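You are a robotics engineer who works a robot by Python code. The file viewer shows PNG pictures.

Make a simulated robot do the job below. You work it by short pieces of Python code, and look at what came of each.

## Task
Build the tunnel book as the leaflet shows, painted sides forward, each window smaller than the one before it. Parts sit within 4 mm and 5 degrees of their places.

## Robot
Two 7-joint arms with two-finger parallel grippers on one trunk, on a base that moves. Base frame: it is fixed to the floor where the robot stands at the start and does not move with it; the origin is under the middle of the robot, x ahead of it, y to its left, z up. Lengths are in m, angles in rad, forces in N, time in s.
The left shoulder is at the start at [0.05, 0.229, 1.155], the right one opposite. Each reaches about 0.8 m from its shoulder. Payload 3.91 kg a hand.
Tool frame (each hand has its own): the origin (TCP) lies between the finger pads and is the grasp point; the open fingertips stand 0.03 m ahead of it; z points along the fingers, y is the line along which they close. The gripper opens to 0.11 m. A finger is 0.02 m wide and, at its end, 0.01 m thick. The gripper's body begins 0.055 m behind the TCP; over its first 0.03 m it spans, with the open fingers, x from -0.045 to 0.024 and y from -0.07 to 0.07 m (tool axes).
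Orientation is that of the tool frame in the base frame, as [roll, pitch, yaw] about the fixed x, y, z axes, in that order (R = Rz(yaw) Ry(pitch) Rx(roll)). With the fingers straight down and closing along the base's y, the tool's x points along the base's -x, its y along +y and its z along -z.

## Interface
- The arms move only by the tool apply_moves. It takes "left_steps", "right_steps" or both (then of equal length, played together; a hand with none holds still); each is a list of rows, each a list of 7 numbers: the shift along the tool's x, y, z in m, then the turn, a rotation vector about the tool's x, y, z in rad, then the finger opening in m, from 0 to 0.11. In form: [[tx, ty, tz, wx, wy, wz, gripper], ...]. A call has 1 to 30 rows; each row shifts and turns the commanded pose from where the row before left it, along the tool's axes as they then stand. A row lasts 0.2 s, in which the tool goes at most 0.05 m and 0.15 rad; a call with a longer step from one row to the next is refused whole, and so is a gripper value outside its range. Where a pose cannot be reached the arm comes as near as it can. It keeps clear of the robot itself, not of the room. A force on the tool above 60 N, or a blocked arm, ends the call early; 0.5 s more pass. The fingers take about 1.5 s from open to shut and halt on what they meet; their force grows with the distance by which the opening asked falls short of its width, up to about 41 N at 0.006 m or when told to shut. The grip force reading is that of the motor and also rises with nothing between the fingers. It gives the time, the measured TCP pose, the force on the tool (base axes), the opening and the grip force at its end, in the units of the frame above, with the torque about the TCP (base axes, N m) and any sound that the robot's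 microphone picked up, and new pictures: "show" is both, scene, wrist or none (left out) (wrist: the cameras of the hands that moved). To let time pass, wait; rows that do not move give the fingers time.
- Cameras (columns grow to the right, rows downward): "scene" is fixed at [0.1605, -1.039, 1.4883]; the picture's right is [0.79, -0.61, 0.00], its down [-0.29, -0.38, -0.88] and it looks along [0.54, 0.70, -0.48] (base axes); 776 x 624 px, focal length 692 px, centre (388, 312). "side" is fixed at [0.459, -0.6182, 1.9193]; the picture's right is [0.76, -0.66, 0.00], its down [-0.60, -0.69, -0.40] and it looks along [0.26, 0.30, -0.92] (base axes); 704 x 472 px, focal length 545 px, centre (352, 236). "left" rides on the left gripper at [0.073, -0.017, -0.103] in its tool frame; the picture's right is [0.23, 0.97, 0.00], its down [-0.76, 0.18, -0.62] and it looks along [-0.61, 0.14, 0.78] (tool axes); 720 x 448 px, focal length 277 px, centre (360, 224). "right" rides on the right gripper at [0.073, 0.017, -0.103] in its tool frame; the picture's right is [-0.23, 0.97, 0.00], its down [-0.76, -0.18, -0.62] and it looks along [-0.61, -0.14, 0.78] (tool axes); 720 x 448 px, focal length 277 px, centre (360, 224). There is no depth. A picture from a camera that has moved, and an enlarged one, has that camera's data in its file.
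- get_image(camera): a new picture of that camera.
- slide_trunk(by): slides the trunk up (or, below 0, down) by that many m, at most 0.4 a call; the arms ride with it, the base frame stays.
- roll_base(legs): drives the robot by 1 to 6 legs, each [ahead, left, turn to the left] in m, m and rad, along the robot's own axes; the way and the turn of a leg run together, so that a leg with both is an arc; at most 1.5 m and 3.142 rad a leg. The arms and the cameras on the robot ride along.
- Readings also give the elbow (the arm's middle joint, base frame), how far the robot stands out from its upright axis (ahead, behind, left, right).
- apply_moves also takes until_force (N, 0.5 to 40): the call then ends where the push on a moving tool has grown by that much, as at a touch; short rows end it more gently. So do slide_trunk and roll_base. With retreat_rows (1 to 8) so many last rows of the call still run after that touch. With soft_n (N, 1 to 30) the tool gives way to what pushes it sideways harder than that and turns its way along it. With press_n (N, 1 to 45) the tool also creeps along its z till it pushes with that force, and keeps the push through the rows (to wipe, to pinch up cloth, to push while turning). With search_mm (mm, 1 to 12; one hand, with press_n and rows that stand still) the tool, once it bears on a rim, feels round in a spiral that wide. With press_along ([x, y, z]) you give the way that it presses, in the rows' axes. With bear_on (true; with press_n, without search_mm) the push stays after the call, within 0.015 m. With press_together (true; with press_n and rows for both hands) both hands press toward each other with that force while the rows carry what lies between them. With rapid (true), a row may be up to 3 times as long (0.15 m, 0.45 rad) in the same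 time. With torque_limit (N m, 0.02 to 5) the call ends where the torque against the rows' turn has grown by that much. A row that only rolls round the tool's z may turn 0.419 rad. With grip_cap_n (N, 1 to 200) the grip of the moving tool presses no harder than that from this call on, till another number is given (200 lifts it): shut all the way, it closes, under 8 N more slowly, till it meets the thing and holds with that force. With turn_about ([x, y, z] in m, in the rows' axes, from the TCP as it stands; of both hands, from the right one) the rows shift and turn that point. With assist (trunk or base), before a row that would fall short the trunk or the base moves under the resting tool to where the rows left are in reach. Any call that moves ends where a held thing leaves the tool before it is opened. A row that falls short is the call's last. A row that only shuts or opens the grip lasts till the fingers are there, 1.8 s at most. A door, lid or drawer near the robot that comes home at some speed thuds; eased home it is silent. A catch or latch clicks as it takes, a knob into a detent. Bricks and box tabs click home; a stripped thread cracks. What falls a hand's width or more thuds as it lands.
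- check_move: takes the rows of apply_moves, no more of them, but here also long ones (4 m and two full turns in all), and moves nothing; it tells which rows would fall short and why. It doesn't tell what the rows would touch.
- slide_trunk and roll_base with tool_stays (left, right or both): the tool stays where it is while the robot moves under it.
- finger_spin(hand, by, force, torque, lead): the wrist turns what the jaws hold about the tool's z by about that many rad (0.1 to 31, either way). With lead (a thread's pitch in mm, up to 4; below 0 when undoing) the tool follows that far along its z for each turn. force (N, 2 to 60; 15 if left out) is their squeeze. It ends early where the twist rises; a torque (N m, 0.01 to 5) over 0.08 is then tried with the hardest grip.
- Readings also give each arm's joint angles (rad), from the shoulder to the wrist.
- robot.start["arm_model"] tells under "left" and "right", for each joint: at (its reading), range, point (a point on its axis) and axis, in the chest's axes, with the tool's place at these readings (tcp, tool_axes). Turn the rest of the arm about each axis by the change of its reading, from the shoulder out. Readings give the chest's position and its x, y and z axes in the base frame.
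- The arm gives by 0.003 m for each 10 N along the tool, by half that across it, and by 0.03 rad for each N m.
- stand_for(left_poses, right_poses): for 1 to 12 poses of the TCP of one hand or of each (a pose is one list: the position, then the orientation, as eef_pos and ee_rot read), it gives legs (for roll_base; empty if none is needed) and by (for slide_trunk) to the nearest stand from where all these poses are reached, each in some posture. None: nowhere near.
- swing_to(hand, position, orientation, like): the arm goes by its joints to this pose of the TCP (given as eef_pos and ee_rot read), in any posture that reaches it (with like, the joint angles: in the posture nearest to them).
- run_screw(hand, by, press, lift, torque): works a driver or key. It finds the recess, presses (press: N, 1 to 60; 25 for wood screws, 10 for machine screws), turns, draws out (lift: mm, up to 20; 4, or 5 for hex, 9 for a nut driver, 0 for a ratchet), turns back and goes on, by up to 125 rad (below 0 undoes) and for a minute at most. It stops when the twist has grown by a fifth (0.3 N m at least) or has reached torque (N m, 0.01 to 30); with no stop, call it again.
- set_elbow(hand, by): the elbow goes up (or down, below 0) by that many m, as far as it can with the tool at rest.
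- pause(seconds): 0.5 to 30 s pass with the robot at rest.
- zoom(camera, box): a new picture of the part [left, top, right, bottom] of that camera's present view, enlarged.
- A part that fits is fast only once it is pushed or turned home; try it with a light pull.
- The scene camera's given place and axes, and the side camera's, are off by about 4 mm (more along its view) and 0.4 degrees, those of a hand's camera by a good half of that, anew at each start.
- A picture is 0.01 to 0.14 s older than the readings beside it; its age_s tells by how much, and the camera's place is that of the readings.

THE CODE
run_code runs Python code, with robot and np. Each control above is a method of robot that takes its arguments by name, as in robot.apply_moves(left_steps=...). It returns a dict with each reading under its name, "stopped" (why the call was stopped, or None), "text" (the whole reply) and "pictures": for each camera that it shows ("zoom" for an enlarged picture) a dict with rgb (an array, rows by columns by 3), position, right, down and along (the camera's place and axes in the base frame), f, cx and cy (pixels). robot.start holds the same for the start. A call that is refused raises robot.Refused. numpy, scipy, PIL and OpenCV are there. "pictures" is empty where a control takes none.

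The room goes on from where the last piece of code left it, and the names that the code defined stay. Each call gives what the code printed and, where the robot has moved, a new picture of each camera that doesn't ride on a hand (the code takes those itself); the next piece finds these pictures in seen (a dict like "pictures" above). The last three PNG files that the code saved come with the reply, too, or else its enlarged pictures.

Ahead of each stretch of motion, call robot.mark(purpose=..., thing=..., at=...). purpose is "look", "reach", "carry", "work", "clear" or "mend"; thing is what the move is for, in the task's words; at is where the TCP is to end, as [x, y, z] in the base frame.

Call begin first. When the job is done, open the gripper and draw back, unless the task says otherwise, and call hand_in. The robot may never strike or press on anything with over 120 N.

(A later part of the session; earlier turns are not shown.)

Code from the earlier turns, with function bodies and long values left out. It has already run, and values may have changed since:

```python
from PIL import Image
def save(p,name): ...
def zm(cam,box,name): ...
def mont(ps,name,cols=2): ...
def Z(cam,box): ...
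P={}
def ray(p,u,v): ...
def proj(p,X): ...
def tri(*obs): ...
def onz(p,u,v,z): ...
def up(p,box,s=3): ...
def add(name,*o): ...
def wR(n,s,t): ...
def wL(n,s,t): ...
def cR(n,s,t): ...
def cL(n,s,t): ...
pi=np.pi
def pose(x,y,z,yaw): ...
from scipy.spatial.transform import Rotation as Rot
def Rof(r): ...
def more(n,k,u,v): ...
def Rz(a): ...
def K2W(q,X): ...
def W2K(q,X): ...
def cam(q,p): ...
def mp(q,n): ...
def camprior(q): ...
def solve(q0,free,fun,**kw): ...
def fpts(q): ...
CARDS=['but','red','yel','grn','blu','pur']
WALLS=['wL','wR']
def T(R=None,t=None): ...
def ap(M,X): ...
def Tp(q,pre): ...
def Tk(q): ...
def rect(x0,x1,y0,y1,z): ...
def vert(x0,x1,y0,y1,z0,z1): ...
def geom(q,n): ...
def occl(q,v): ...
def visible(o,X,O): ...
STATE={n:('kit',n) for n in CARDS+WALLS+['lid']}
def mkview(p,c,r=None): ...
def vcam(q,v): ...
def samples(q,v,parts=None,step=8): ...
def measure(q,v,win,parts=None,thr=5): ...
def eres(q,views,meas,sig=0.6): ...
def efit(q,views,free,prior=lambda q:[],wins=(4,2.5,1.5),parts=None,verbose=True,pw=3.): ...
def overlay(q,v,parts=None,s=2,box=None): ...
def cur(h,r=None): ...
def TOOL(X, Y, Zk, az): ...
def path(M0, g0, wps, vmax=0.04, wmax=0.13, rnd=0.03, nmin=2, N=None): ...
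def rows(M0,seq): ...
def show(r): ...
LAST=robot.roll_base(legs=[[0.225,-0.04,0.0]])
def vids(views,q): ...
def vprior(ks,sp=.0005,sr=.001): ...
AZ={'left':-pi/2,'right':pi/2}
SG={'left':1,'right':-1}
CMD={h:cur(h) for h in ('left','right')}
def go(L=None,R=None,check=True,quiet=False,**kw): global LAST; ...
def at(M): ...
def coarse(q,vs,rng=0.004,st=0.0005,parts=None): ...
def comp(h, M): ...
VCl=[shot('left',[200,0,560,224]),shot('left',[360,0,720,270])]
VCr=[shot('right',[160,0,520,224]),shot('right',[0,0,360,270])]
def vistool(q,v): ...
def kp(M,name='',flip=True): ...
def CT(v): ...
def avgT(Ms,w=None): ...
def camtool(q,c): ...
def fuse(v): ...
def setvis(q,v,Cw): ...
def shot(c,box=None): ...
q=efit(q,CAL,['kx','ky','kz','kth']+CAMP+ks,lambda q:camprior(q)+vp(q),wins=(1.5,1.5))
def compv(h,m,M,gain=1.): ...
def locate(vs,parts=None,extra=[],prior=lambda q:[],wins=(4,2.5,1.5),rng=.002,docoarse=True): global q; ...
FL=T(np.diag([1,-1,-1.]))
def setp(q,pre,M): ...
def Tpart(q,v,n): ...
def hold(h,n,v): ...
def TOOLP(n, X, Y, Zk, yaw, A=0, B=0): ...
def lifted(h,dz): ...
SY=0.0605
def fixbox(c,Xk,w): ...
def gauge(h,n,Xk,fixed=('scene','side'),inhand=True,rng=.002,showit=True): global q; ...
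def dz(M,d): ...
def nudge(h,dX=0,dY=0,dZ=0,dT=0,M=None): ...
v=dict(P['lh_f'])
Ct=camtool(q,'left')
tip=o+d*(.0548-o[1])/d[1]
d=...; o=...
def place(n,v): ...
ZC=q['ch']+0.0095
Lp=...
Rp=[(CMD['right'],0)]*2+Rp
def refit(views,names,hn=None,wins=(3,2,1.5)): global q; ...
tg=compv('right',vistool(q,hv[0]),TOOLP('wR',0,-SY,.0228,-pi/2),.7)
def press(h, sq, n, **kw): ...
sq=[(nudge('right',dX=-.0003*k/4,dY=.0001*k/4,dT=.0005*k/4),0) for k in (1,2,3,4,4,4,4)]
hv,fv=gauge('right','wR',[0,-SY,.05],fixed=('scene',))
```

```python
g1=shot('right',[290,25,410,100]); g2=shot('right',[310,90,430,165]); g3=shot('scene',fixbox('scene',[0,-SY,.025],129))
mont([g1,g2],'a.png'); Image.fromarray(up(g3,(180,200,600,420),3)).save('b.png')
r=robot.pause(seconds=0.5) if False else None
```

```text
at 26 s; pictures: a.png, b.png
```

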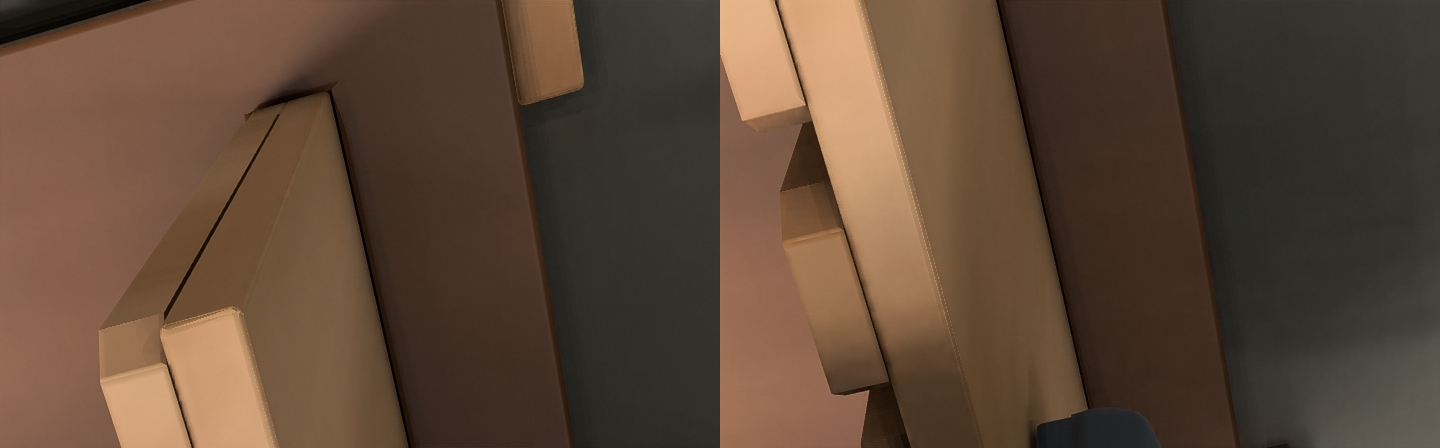

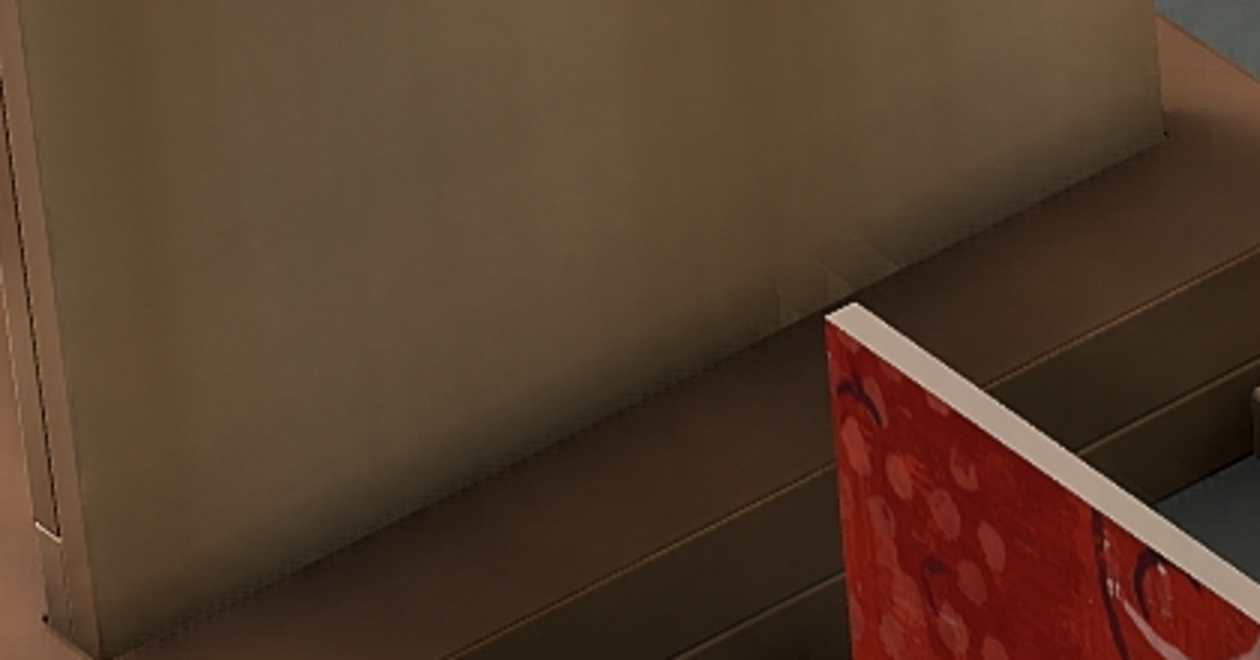

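```python
sq=[(nudge('right',dY=-.0006*k/4),0) for k in (1,2,3,4,4,4,4)]
press('right',sq,3.5)
hv,fv=gauge('right','wR',[0,-SY,.05],fixed=('scene',),showit=False)
g1=shot('right',[290,25,410,100]); g2=shot('right',[310,90,430,165]); mont([g1,g2],'a.png')
```

```text
t 27.7 stopped None
  left kit mm [110.11 215.35 140.46] rpy [ 0.0016 -0.004  -1.5689] F [0.2, 0.5, -0.5] M [-0.02, -0.03, 0.03] grip 0.0233 0.2 q [ 1.76  0.56 -1.86  1.8  -1.45  1.35 -0.28]
  right kit mm [ -0.52 -60.29 125.26] rpy [-0.0026 -0.001  -0.0009] F [-0.1, 0.7, -0.5] M [-0.01, -0.02, 0.02] grip 0.0083 40.9 q [-0.99  2.46  0.78  2.19 -1.4   1.01  1.2 ]
   ["right joints allow a turn about the tool's z of: [1.745, -4.189]", 'trunk travel left (down, up): [-0.374, 0.129]', 'robot x, y, heading: [0.2253, -0.044, 0.011]', 'chest position: [0.2274, -0.0395, 1.1554]']
coarse vr277_ [ 0.5 -0.5  0. ]
n 2001 med px 0.176 {'vr277_X': '0.54~0.10', 'vr277_Y': '0.02~0.19', 'vr277_Z': '-0.17~0.09', 'vr277_A': '-0.60~0.77', 'vr277_B': '1.47~0.62', 'vr277_T': '1.74~0.31', 'hwRX': '0.23~0.16', 'hwRY': '0.29~0.22', 'hwRZ': '-112.39~0.16', 'hwRA': '1.39~1.43', 'hwRB': '-1.57~1.96', 'hwRT': '-1575.05~1.73'}
wR kit mm [ -0.06 -60.37  13.  ] rpy mrad [    1.5    -5.2 -1574.1]
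tool vis kit mm [ -0.3  -60.25 125.39] rpy mrad [-3.7 -0.1  0.9]
tool read kit mm [ -0.64 -60.04 125.45] rpy mrad [-3.2 -1.6 -0.8]
tool cmd kit mm [  2.31 -60.38 126.  ] rpy mrad [-0.3  5.1 -2.9]
at 28 s; pictures: scene, side, a.png
```

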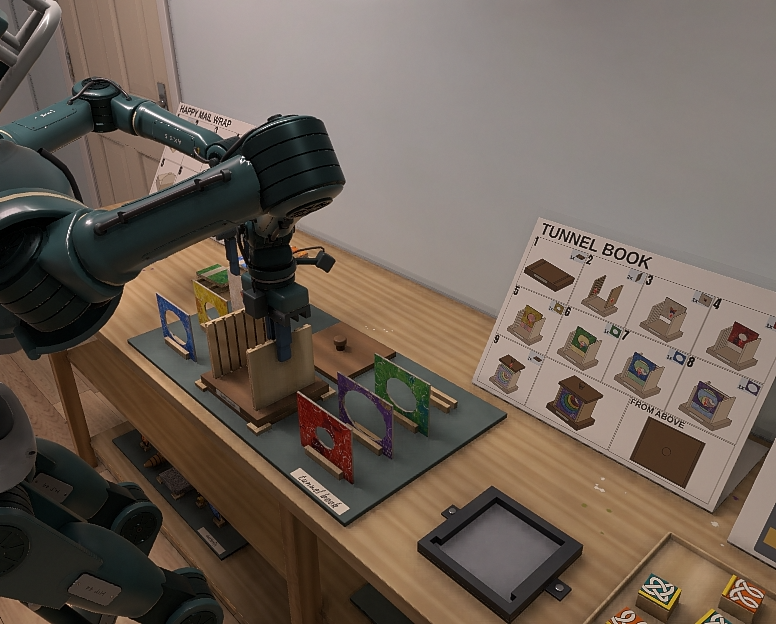

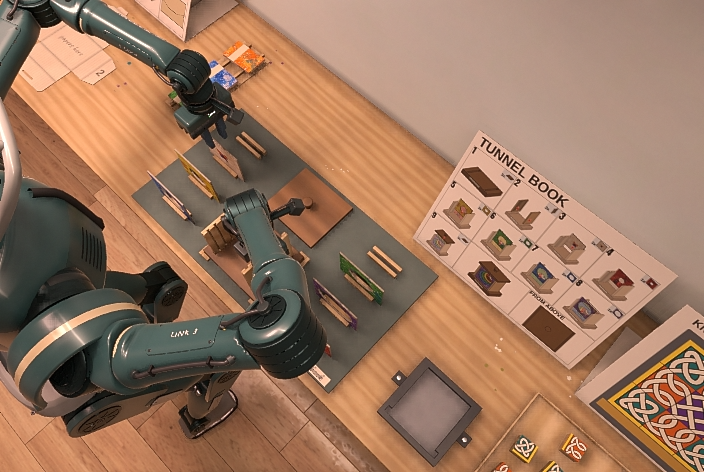

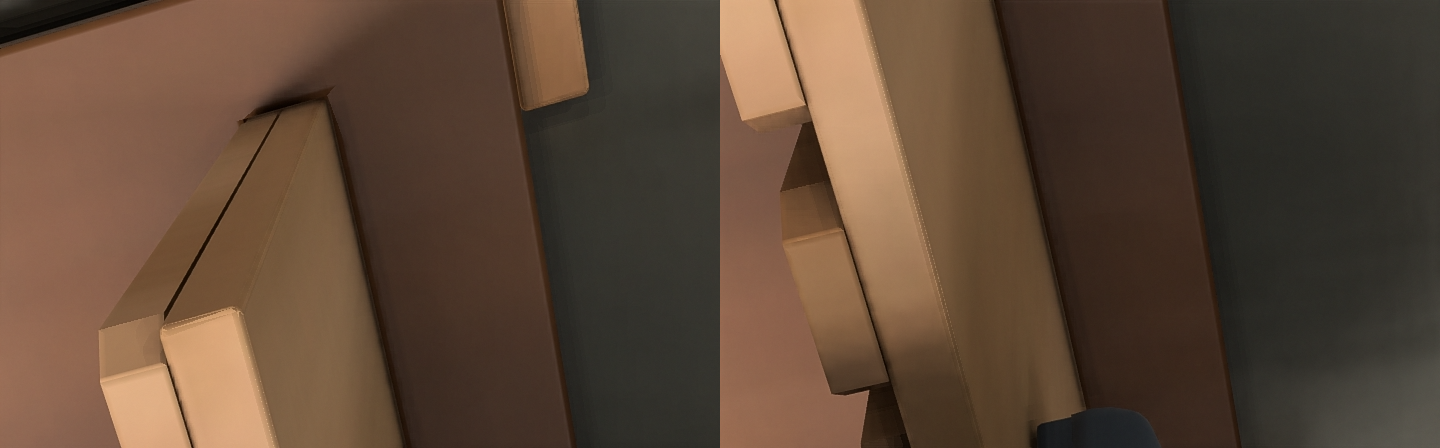

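```python
press('right',[(CMD['right'],0)]*4,10)
hv,fv=gauge('right','wR',[0,-SY,.05],fixed=('scene',),showit=False)
def look(h,boxes=None,rng=.003):
    vs=[shot(h,b) for b in (boxes or {'left':[[200,0,560,224],[360,0,720,270],[0,0,360,224]],'right':[[160,0,520,224],[0,0,360,270],[360,0,720,224]]}[h])]
    locate(vs,rng=rng); kp(vistool(q,vs[0]),'tool vis'); kp(vs[0]['tool'][h],'tool read'); kp(CMD[h],'tool cmd'); return vs
vl=look('left'); mont([overlay(q,v,s=1) for v in vl],'a.png')
```

```text
t 28.7 stopped None
  left kit mm [109.42 215.52 141.06] rpy [ 0.0016 -0.004  -1.5689] F [0.1, -1.3, 0.1] M [0.02, 0.0, 0.0] grip 0.0233 0.0 q [ 1.76  0.56 -1.86  1.8  -1.45  1.35 -0.28]
  right kit mm [ -0.54 -59.38 121.46] rpy [-0.0086 -0.001   0.0001] F [-0.8, -2.1, 10.2] M [-0.15, 0.19, 0.0] grip 0.0083 40.8 q [-1.    2.47  0.78  2.18 -1.41  1.01  1.2 ]
   ["right joints allow a turn about the tool's z of: [1.745, -4.189]", 'trunk travel left (down, up): [-0.374, 0.129]', 'robot x, y, heading: [0.2253, -0.044, 0.011]', 'chest position: [0.2269, -0.0393, 1.1535]']
coarse vr287_ [ 0.5 -1.   1. ]
n 1974 med px 0.183 {'vr287_X': '0.94~0.11', 'vr287_Y': '-0.13~0.19', 'vr287_Z': '0.50~0.09', 'vr287_A': '-0.57~0.78', 'vr287_B': '2.58~0.68', 'vr287_T': '2.53~0.31', 'hwRX': '0.17~0.16', 'hwRY': '0.24~0.21', 'hwRZ': '-112.41~0.16', 'hwRA': '0.90~1.42', 'hwRB': '-2.09~1.96', 'hwRT': '-1575.18~1.73'}
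wR kit mm [  0.04 -60.39   9.82] rpy mrad [   -1.1   -10.  -1573.6]
tool vis kit mm [  0.09 -59.74 122.23] rpy mrad [-7.9  2.   1.6]
tool read kit mm [ -0.51 -59.3  121.55] rpy mrad [-7.5 -0.6 -1. ]
tool cmd kit mm [  2.31 -60.38 122.2 ] rpy mrad [-0.3  5.1 -2.9]
coarse vl287_ [ 1.  -0.5  0. ]
n 581 med px 0.19 {'vl287_X': '0.78~0.17', 'vl287_Y': '-0.48~0.25', 'vl287_Z': '-0.07~0.20', 'vl287_A': '0.01~1.20', 'vl287_B': '-0.10~1.05', 'vl287_T': '1.05~0.74'}
tool vis kit mm [109.64 214.82 141.05] rpy mrad [    1.7    -3.6 -1566.8]
tool read kit mm [108.98 215.39 141.12] rpy mrad [    1.6    -3.6 -1567.8]
tool cmd kit mm [110.   215.   140.52] rpy mrad [    0.      0.  -1570.8]
at 29 s; pictures: scene, side, a.png
```

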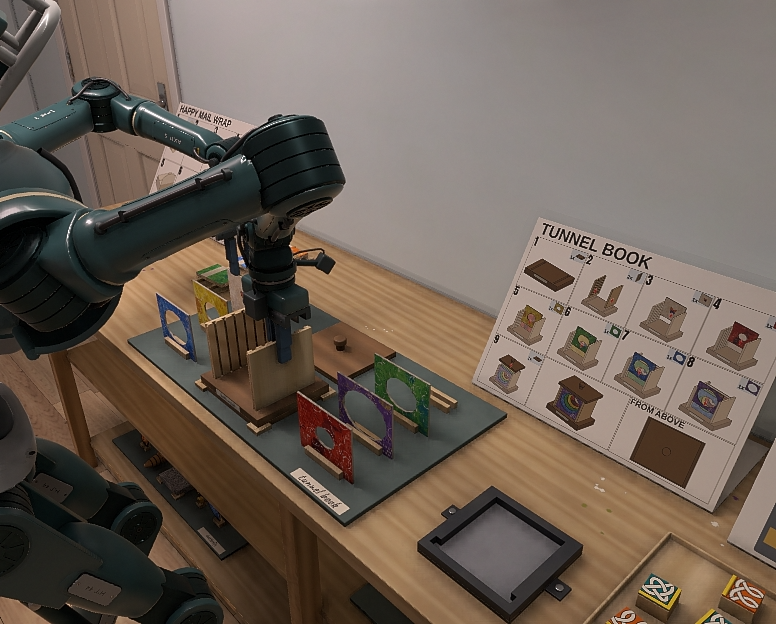

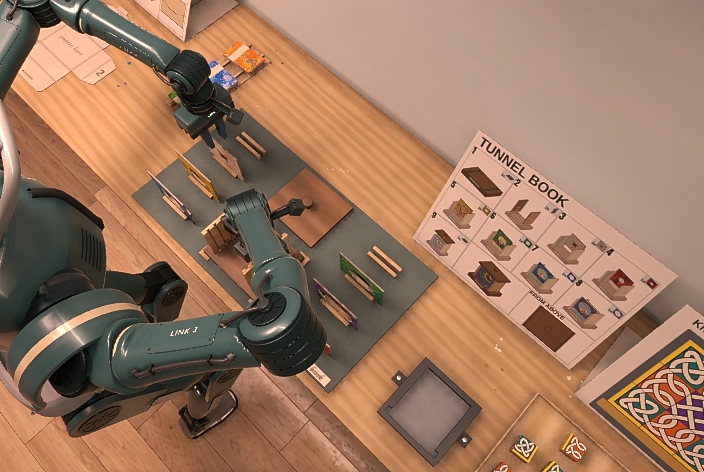

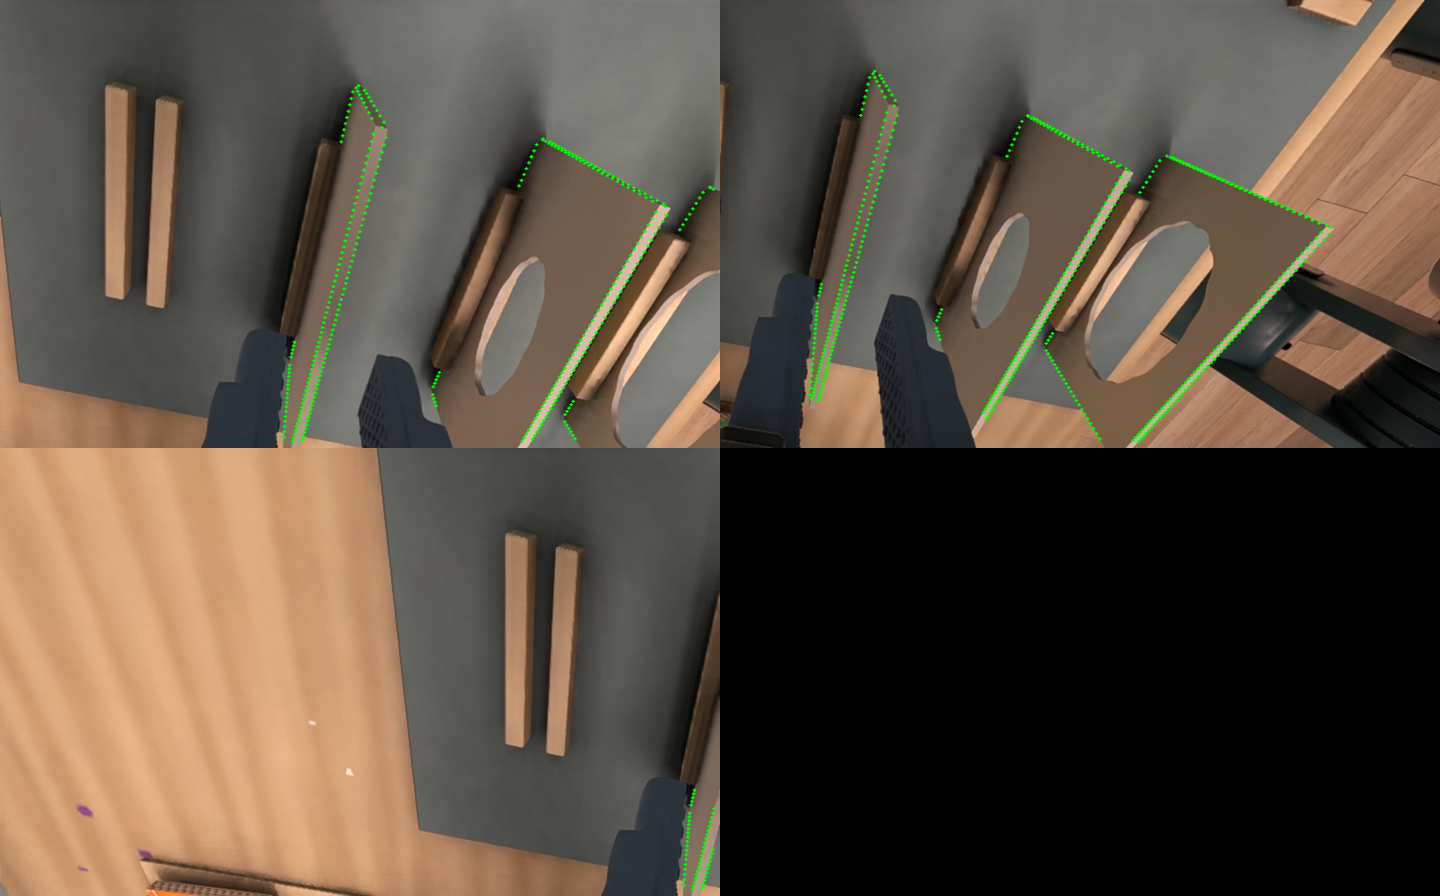

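```python
place('wR',hv[0])
robot.mark(purpose='clear',thing='right side wall',at=at(dz(CMD['right'],.06)))
z0=cur('right')[2,3]
go(R=[(CMD['right'],.03)])
CMD['right']=dz(CMD['right'],cur('right')[2,3]-z0)
RACK={'but':(.11,.215),'yel':(.035,.215),'blu':(-.04,.215),'red':(-.04,-.215),'pur':(.035,-.215),'grn':(.11,-.215)}
Rp=path(CMD['right'],.03,[(dz(CMD['right'],.065),.03),(TOOL(-.038,-.205,.175,AZ['right']),.02),(TOOL(-.04,-.215,ZC+.04,AZ['right']),.02)],vmax=.035,wmax=.145,rnd=.02,N=16)
tg=compv('left',vistool(q,vl[0]),TOOL(.11,.215,ZC,AZ['left']),.5)
Lp=path(CMD['left'],.024,[(tg,.014)],N=4); Lp=[(CMD['left'],.024)]*(len(Rp)-4)+Lp
print(np.abs(np.array(rows(CMD['right'],Rp))).max(0))
robot.mark(purpose='reach',thing='butterfly card',at=at(tg))
if go(Lp,Rp):
    vl=look('left'); vr=look('right'); mont([overlay(q,v,s=1) for v in (vl[0],vr[0])],'a.png')
```

```text
t 29.9 stopped None
  left kit mm [109.92 215.47 141.26] rpy [ 0.0016 -0.004  -1.5689] F [0.6, 0.3, -0.3] M [0.06, 0.02, -0.01] grip 0.0233 0.1 q [ 1.76  0.56 -1.86  1.8  -1.45  1.35 -0.28]
  right kit mm [ -0.73 -59.26 121.66] rpy [-0.0086 -0.001   0.0011] F [-0.4, -0.4, 0.0] M [0.05, -0.01, 0.01] grip 0.03 0.1 q [-1.    2.48  0.78  2.19 -1.41  1.01  1.21]
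   ["right joints allow a turn about the tool's z of: [1.745, -4.189]", 'trunk travel left (down, up): [-0.374, 0.129]', 'robot x, y, heading: [0.2253, -0.044, 0.011]', 'chest position: [0.2274, -0.0394, 1.1534]']
[0.0133 0.0121 0.0264 0.0003 0.0004 0.1398 0.03  ]
t 33.8 stopped None
  left kit mm [109.66 217.   107.16] rpy [ 0.0066  0.004  -1.5689] F [0.3, -0.4, 0.4] M [0.0, 0.01, 0.01] grip 0.0142 0.1 q [ 1.7   0.55 -1.89  1.79 -1.52  1.3  -0.26]
  right kit mm [ -42.14 -216.37  141.46] rpy [-0.0096 -0.001   1.5741] F [0.3, 0.9, 0.9] M [-0.01, 0.01, -0.01] grip 0.0201 0.0 q [-0.76  1.76  0.64  2.25 -1.55  1.38 -0.86]
   ["left joints allow a turn about the tool's z of: [2.618, -3.316]", "right joints allow a turn about the tool's z of: [3.84, -2.094]", 'trunk travel left (down, up): [-0.374, 0.129]', 'robot x, y, heading: [0.2253, -0.044, 0.011]', 'chest position: [0.2274, -0.0394, 1.1536]']
coarse vl338_ [ 0.5 -1.   0. ]
n 495 med px 0.2 {'vl338_X': '0.60~0.12', 'vl338_Y': '-0.96~0.21', 'vl338_Z': '-0.12~0.18', 'vl338_A': '-0.49~1.18', 'vl338_B': '-0.47~0.99', 'vl338_T': '1.48~0.76'}
tool vis kit mm [109.79 215.93 106.88] rpy mrad [    5.8     2.5 -1567.2]
tool read kit mm [109.35 217.02 107.05] rpy mrad [    5.4     3.1 -1568.7]
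tool cmd kit mm [110.36 215.18 105.78] rpy mrad [   -0.8     1.8 -1572.8]
coarse vr338_ [-0.5  0.5  0. ]
n 653 med px 0.089 {'vr338_X': '-0.59~0.13', 'vr338_Y': '0.63~0.24', 'vr338_Z': '0.47~0.14', 'vr338_A': '0.68~1.14', 'vr338_B': '0.46~0.84', 'vr338_T': '-0.32~0.67'}
tool vis kit mm [ -42.5  -215.77  141.06] rpy mrad [  -8.7   -1.9 1573.6]
tool read kit mm [ -41.91 -216.53  140.64] rpy mrad [  -9.1   -1.2 1573.9]
tool cmd kit mm [ -40.   -215.    146.32] rpy mrad [   0.     0.  1570.8]
at 34 s; pictures: scene, side, a.png
```

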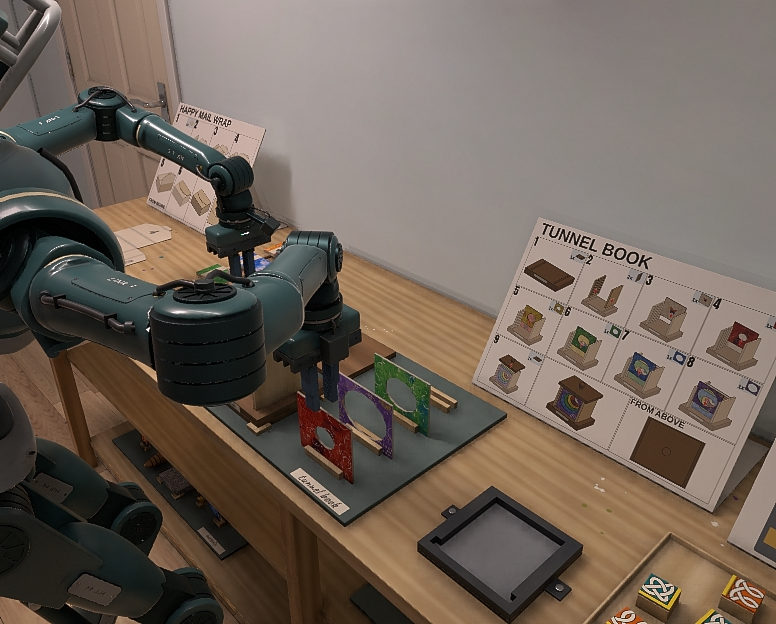

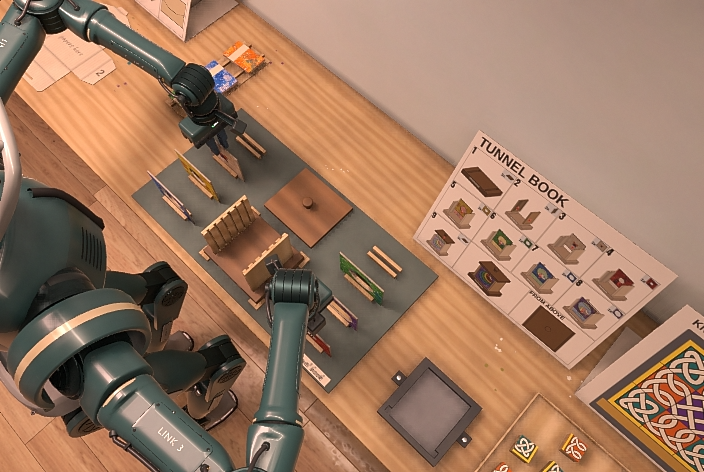

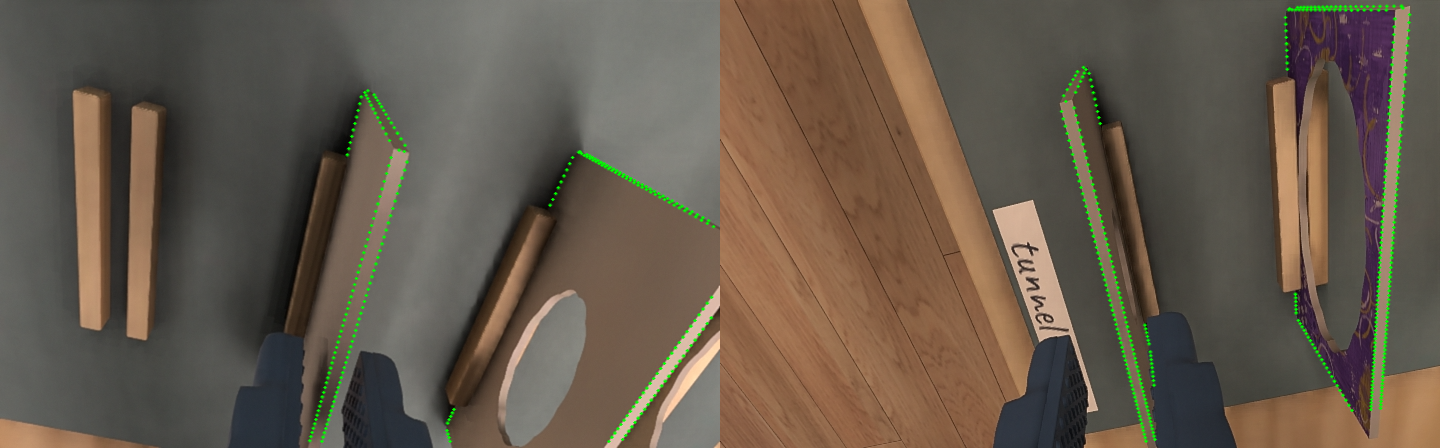

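```python
CMD['right']=dz(CMD['right'],-.0053)
go(L=[(CMD['left'],0.),(CMD['left'],0.)])
vl=[shot('left',b) for b in [[200,0,560,224],[360,0,720,270]]]
locate(vl,parts=['yel','blu','but']); refit(vl,['but']); hold('left','but',vl[0])
sv=shot('side',fixbox('side',[0,0,.07],150))
q0=dict(q); hk=[n+'_in'+s for n in WALLS for s in 'XYABT']; bk=['baseX','baseY','baseT']
for k in bk: q.setdefault(k,0.)
q=efit(q,[sv],hk+bk,lambda q:[(q[k]-q0.get(k,0))/(.0003 if k[-1] in 'XY' else .01 if k[-1] in 'AB' else .003) for k in hk+bk],wins=(4,2.5,1.5))
for n in WALLS: kp(Tpart(q,sv,n),n,flip=False)
mont([overlay(q,vl[0],s=1),overlay(q,sv,s=1)],'a.png')
```

```text
t 34.5 stopped None
  left kit mm [109.66 216.9  107.16] rpy [ 0.0066  0.004  -1.5689] F [0.2, 0.7, -0.2] M [0.01, 0.03, -0.04] grip 0.0018 41.6 q [ 1.7   0.55 -1.89  1.79 -1.52  1.3  -0.26]
  right kit mm [ -42.13 -216.27  141.66] rpy [-0.0096 -0.001   1.5741] F [0.6, -0.6, -0.4] M [0.02, 0.06, -0.01] grip 0.0201 0.1 q [-0.76  1.76  0.64  2.25 -1.55  1.38 -0.86]
   ["left joints allow a turn about the tool's z of: [2.618, -3.316]", 'trunk travel left (down, up): [-0.374, 0.129]', 'robot x, y, heading: [0.2253, -0.044, 0.011]', 'chest position: [0.2274, -0.0394, 1.1536]']
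coarse vl345_ [ 1. -1.  0.]
n 441 med px 0.278 {'vl345_X': '0.86~0.14', 'vl345_Y': '-0.90~0.22', 'vl345_Z': '0.09~0.22', 'vl345_A': '-0.55~1.21', 'vl345_B': '-0.23~1.16', 'vl345_T': '1.32~0.84'}
but kit mm [109.98 215.06  -0.19] rpy mrad [ 1.  -5.2  0.4]
in hand but {'X': 1.11, 'Y': -0.31, 'Z': -106.94, 'A': -1.69, 'B': 0.14, 'T': 1568.27}
n 539 med px 0.123 {'wL_inX': '0.00~0.16', 'wL_inY': '59.92~0.28', 'wL_inA': '1.50~1.96', 'wL_inB': '5.29~2.66', 'wL_inT': '1570.30~2.29', 'wR_inX': '0.15~0.24', 'wR_inY': '-60.47~0.28', 'wR_inA': '-1.13~2.71', 'wR_inB': '-1.86~2.66', 'wR_inT': '-1572.37~2.42', 'baseX': '0.19~0.12', 'baseY': '0.07~0.16', 'baseT': '-0.66~1.88'}
wL kit mm [ 0.   59.92 10.1 ] rpy mrad [   1.5    5.3 1570.3]
wR kit mm [  0.15 -60.47   9.82] rpy mrad [   -1.1    -1.9 -1572.4]
at 35 s; pictures: scene, side, a.png
```

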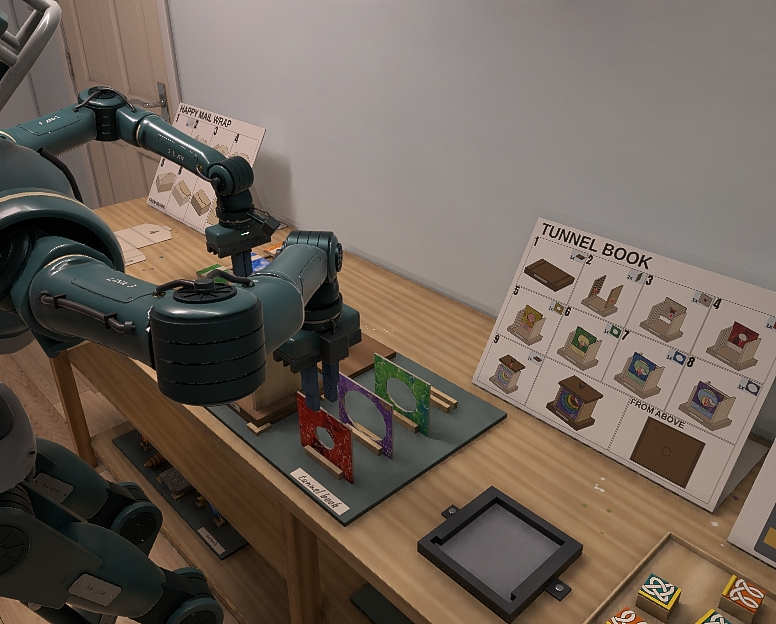

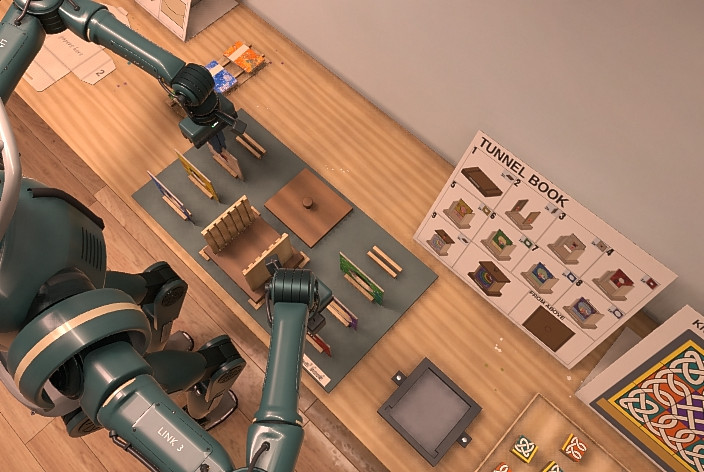

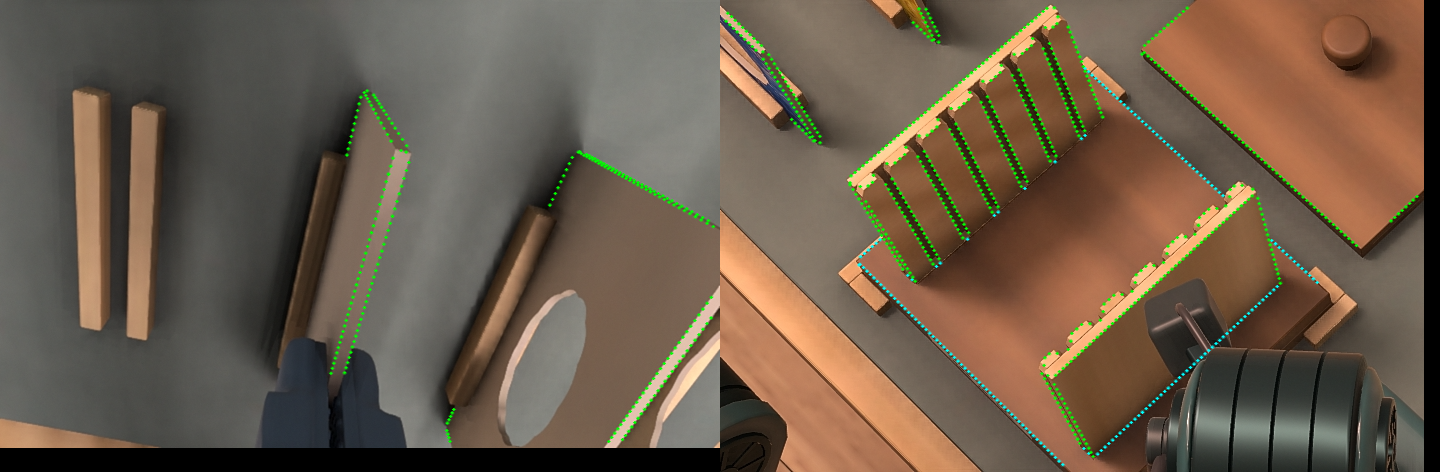

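```python
q.update(baseX=0.0001,baseY=0.,baseT=0.)
GX=dict(zip(CARDS,[.045,.027,.009,-.009,-.027,-.045])); ZT=.0099+q['wh']
Lp=path(CMD['left'],0,[(lifted('left',.05),0),(TOOLP('but',.105,.12,.145,0),0),(TOOLP('but',.047,.003,.155,0),0),(TOOLP('but',.045,0,ZT+.004,0),0)],vmax=.03,rnd=.018)
for M,g in Lp: kp(M@FL@Tp(q,'hbut'),flip=False)
robot.mark(purpose='carry',thing='butterfly card',at=at(Lp[-1][0]))
HB={'left':[[290,0,530,150],[160,20,560,270],[320,0,720,250]],'right':[[190,0,430,150],[160,20,560,270],[0,0,400,250]]}
if go(L=Lp): hv,fv=gauge('left','but',[.03,0,.13],fixed=('side',))
```

```text
kit mm [109.96 214.27   8.67] rpy mrad [ 0.1  1.  -4.5]
 kit mm [109.96 214.27  30.78] rpy mrad [ 0.1  1.  -4.5]
 kit mm [109.55 206.44  55.82] rpy mrad [ 0.1  0.9 -4.2]
 kit mm [108.55 187.38  76.27] rpy mrad [ 0.1  0.7 -3.2]
 kit mm [107.51 167.62  96.43] rpy mrad [ 0.1  0.5 -2.3]
 kit mm [106.47 147.85 116.59] rpy mrad [ 0.   0.3 -1.3]
 kit mm [105.14 127.95 136.29] rpy mrad [ 0.   0.1 -0.4]
 kit mm [ 97.59 105.08 146.23] rpy mrad [ 0.  0. -0.]
 kit mm [ 85.1   79.86 148.43] rpy mrad [-0.  0. -0.]
 kit mm [ 72.59  54.62 150.59] rpy mrad [-0.  0. -0.]
 kit mm [ 60.08  29.39 152.74] rpy mrad [-0.  0. -0.]
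 kit mm [ 49.07   7.34 150.53] rpy mrad [-0.  0. -0.]
 kit mm [ 45.57   0.86 136.82] rpy mrad [-0.  0. -0.]
 kit mm [ 45.    -0.   129.52] rpy mrad [-0.  0. -0.]
t 37.7 stopped None
  left kit mm [ 43.87   1.52 238.46] rpy [ 0.0066  0.004  -1.5689] F [-0.5, 1.3, -0.4] M [0.0, 0.0, 0.0] grip 0.0018 40.7 q [ 1.9  -0.08 -1.68  1.41 -1.23  1.5  -0.03]
  right kit mm [ -42.13 -216.27  141.76] rpy [-0.0096 -0.001   1.5741] F [-0.4, 0.0, -0.7] M [-0.01, 0.03, 0.01] grip 0.0201 0.0 q [-0.78  1.75  0.66  2.25 -1.55  1.39 -0.86]
   ["left joints allow a turn about the tool's z of: [2.967, -3.491]", 'trunk travel left (down, up): [-0.374, 0.129]', 'robot x, y, heading: [0.2253, -0.044, 0.011]', 'chest position: [0.2277, -0.0397, 1.1528]']
coarse vl377_ [ 0. -1. -1.]
n 1808 med px 0.189 {'vl377_X': '0.37~0.21', 'vl377_Y': '-0.16~0.16', 'vl377_Z': '-0.27~0.19', 'vl377_A': '-3.69~0.59', 'vl377_B': '1.21~0.67', 'vl377_T': '0.89~0.59', 'hbutX': '1.11~0.15', 'hbutY': '-0.25~0.07', 'hbutZ': '-107.38~0.40', 'hbutA': '-1.92~1.95', 'hbutB': '-0.55~0.92', 'hbutT': '1568.89~1.62'}
but kit mm [ 43.52  -0.29 130.57] rpy mrad [-0.8 -5.2  1.9]
tool vis kit mm [ 43.27   0.7  237.95] rpy mrad [    4.7     1.1 -1567. ]
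tool read kit mm [ 43.14   1.29 238.46] rpy mrad [    6.3     4.7 -1567.8]
tool cmd kit mm [ 45.29   0.93 236.46] rpy mrad [    0.1     1.7 -1568.3]
at 38 s; pictures: scene, side, a.png
```

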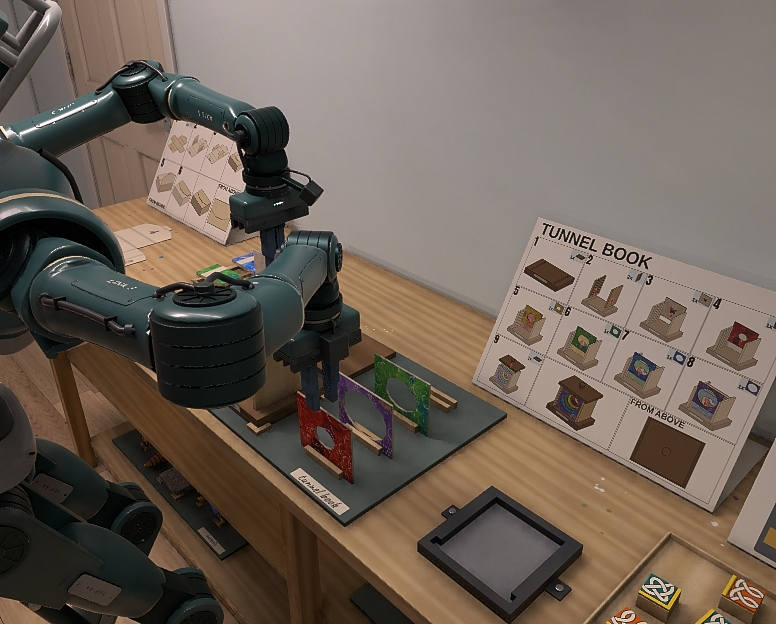

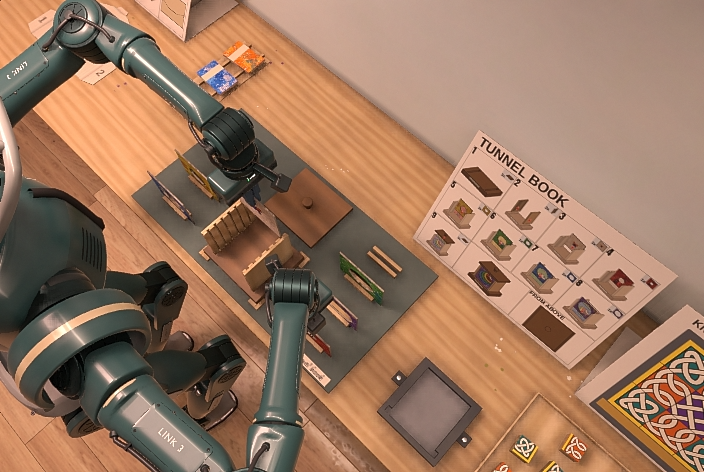

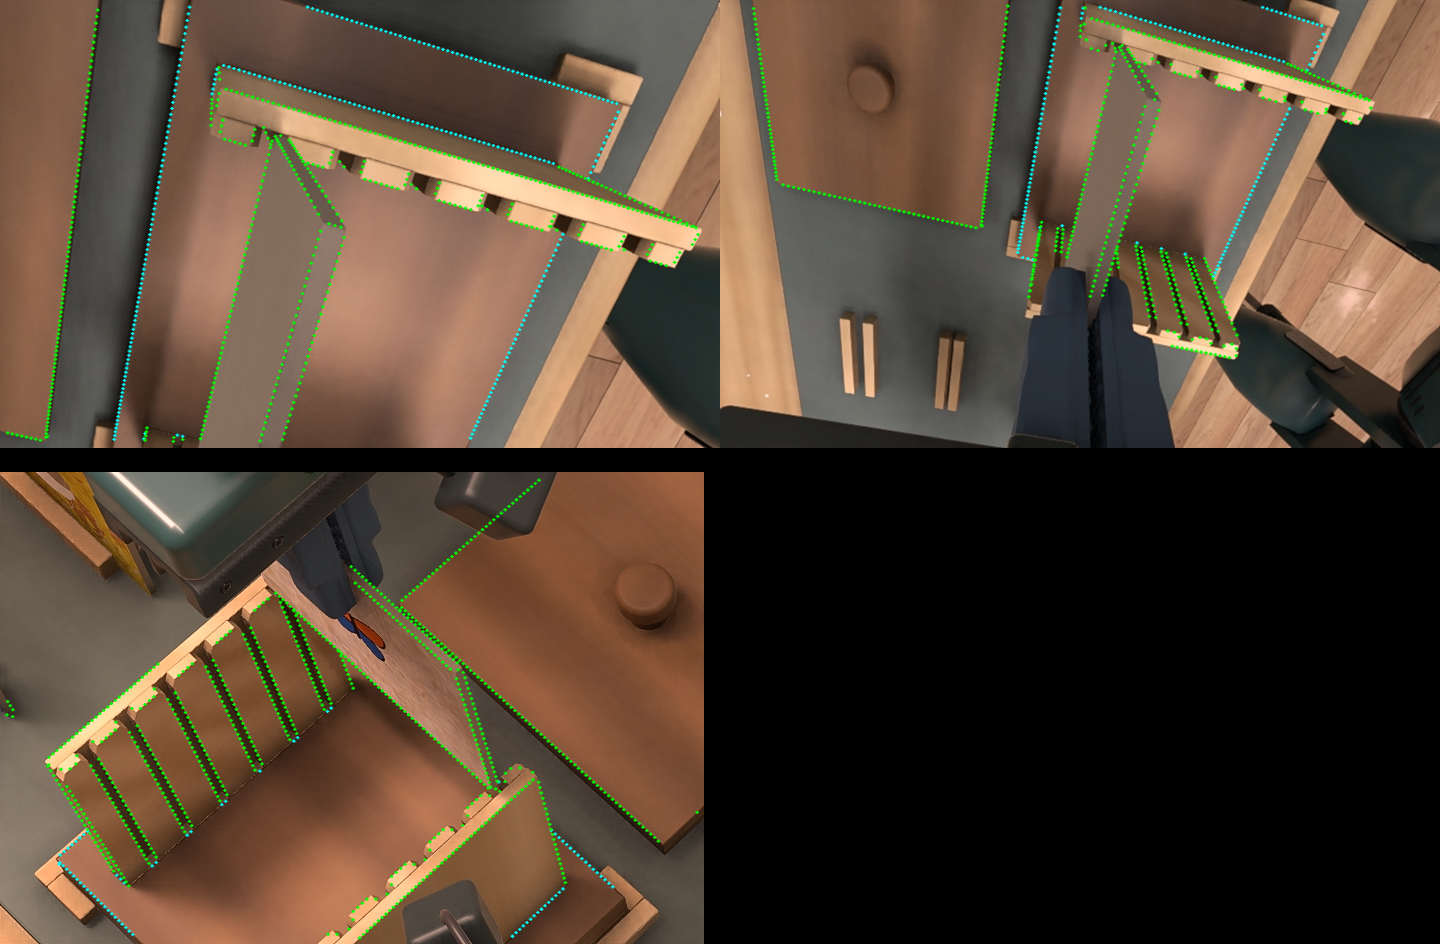

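```python
_geom=geom
def geom(q,n):
    E,B=_geom(q,n)
    if n in WALLS:
        b,h,m=q['ww']/2,q['wh'],q['wm']
        E=np.concatenate([E,[[(m,(k-2.5)*q['gp']-.003,h),(m,(k-2.5)*q['gp']+.003,h)] for k in range(6)]])
    return E,B
g1=shot('left',[345,15,465,90])
qq=dict(q); qq['wm']=-.0005
qq=efit(qq,VCl+VCr+[g1,hv[0]],['wm'],wins=(3,2),parts=WALLS); q['wm']=qq['wm']
def walls(views,n=None):
    global q
    ks=vids(views,q); vp=vprior(ks,.001,.002); q0=dict(q)
    hk=[w+'_in'+s for w in WALLS for s in 'XYABT']+(['h'+n+s for s in 'XYZABT'] if n else [])
    sg=lambda k:(.0005 if k[-1] in 'XYZ' else .004) if k[0]=='h' else (.0002 if k[-1] in 'XY' else .002 if k[-1] in 'AT' else .01)
    q=efit(q,views,ks+hk,lambda q:vp(q)+[(q[k]-q0[k])/sg(k) for k in hk],wins=(2.5,1.5),verbose=False)
    tops={}
    for w in WALLS:
        M=np.linalg.inv(Tk(q))@Tpart(q,views[0],w); tops[w]=M
        print(w,'groove floor tops',np.round(ap(M,[[q['wm'],-.045,q['wh']],[q['wm'],.045,q['wh']]])*1000,2).tolist())
    if n:
        M=np.linalg.inv(Tk(q))@Tpart(q,views[0],n); kp(Tpart(q,views[0],n),n,flip=False)
        print(' bottom corners',np.round(ap(M,[[0,q['cw']/2,0],[0,-q['cw']/2,0]])*1000,2).tolist())
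    return tops
tops=walls(hv+[g1]+fv,'but')
mont([g1,overlay(q,g1,s=1)],'a.png')
```

```text
n 663 med px 0.314 {'wm': '-0.38~0.04'}
wL groove floor tops [[45.15, 60.11, 125.68], [-44.85, 60.17, 125.77]]
wR groove floor tops [[-44.88, -60.07, 125.46], [45.12, -60.0, 125.43]]
but kit mm [ 43.5   -0.41 130.5 ] rpy mrad [ 1.4 -4.9  1.2]
 bottom corners [[43.42, 59.17, 130.58], [43.57, -59.99, 130.42]]
at 38 s; pictures: a.png
```

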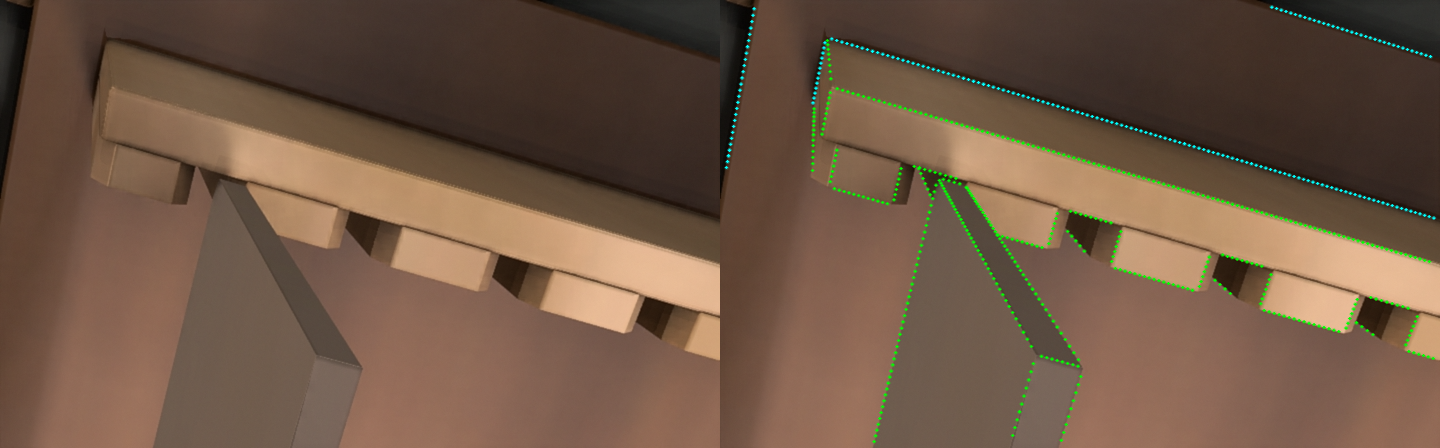

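```python
def compp(h,n,v,X,Y,Zk,gain=.5):
    # command that brings the held part's origin to this kit place, with part of its tilt taken out
    Mp=Tpart(q,v,n); yaw=0 if n not in WALLS else SG[h]*pi/2
    Rt=Tk(q)[:3,:3]@Rz(yaw); dR=Rot.from_rotvec(Rot.from_matrix(Rt@Mp[:3,:3].T).as_rotvec()*gain).as_matrix()
    Mt=T(dR@Mp[:3,:3],K2W(q,[X,Y,Zk])); m=vistool(q,v)
    return compv(h,m,Mt@np.linalg.inv(Mp)@m,1.)
def down(M,ds,g=0): return [(dz(M,-d),g) for d in ds]
def ggo(h,sq,**kw):
    # guarded move; after a stop the command lies on the line as far as the tool got
    z0=cur(h)[2,3]; C0=CMD[h].copy()
    ok=go(**{('L' if h=='left' else 'R'):sq},**kw)
    if ok and LAST['stopped']:
        C=sq[-1][0].copy(); C[2,3]=C0[2,3]+cur(h)[2,3]-z0; CMD[h]=C
    return ok
tg=compp('left','but',hv[0],.0451,0.00005,ZT+.002)
ggo('left',down(tg,[0,.002,.004,.007,.010,.014]),until_force=3)
hv,fv=gauge('left','but',[.03,0,.13],fixed=('side',),showit=False)
g1=shot('left',[345,15,465,90]); tops=walls(hv+[g1]+fv,'but'); mont([g1,fv[0]],'a.png')
```

```text
t 39.3 stopped None
  left kit mm [ 46.63   2.07 220.76] rpy [ 0.0046  0.003  -1.5689] F [-0.5, 0.6, 0.2] M [0.01, 0.09, 0.02] grip 0.0018 41.2 q [ 1.87 -0.08 -1.7   1.41 -1.25  1.47 -0.03]
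  right kit mm [ -42.12 -216.17  141.66] rpy [-0.0096 -0.001   1.5741] F [0.4, 0.8, 0.5] M [-0.02, 0.0, 0.02] grip 0.0201 0.0 q [-0.78  1.75  0.66  2.25 -1.55  1.39 -0.86]
   ["left joints allow a turn about the tool's z of: [2.967, -3.316]", 'trunk travel left (down, up): [-0.374, 0.129]', 'robot x, y, heading: [0.2253, -0.044, 0.011]', 'chest position: [0.2277, -0.0396, 1.1528]']
coarse vl393_ [-0.5 -1.   0. ]
n 1774 med px 0.224 {'vl393_X': '-0.36~0.22', 'vl393_Y': '-0.57~0.12', 'vl393_Z': '0.63~0.15', 'vl393_A': '-0.71~0.54', 'vl393_B': '-0.71~0.71', 'vl393_T': '2.11~0.54', 'hbutX': '1.20~0.18', 'hbutY': '-0.31~0.07', 'hbutZ': '-106.57~0.41', 'hbutA': '-2.13~2.34', 'hbutB': '2.05~0.92', 'hbutT': '1568.02~1.71'}
but kit mm [ 46.5   -0.13 114.52] rpy mrad [-0.1 -2.3  2.6]
tool vis kit mm [ 46.35   0.86 221.09] rpy mrad [    4.3     2.  -1565.4]
tool read kit mm [ 46.86   1.52 220.53] rpy mrad [    3.7     2.8 -1567.6]
tool cmd kit mm [ 47.16   1.47 219.49] rpy mrad [   -2.3     1.  -1568.9]
wL groove floor tops [[45.93, 60.42, 125.46], [-44.07, 60.47, 125.98]]
wR groove floor tops [[-44.76, -59.92, 125.48], [45.24, -59.94, 125.41]]
but kit mm [ 46.59  -0.04 114.23] rpy mrad [-1.1 -1.3  1.8]
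 bottom corners [[46.48, 59.54, 114.16], [46.69, -59.62, 114.29]]
at 39 s; pictures: scene, side, a.png
```

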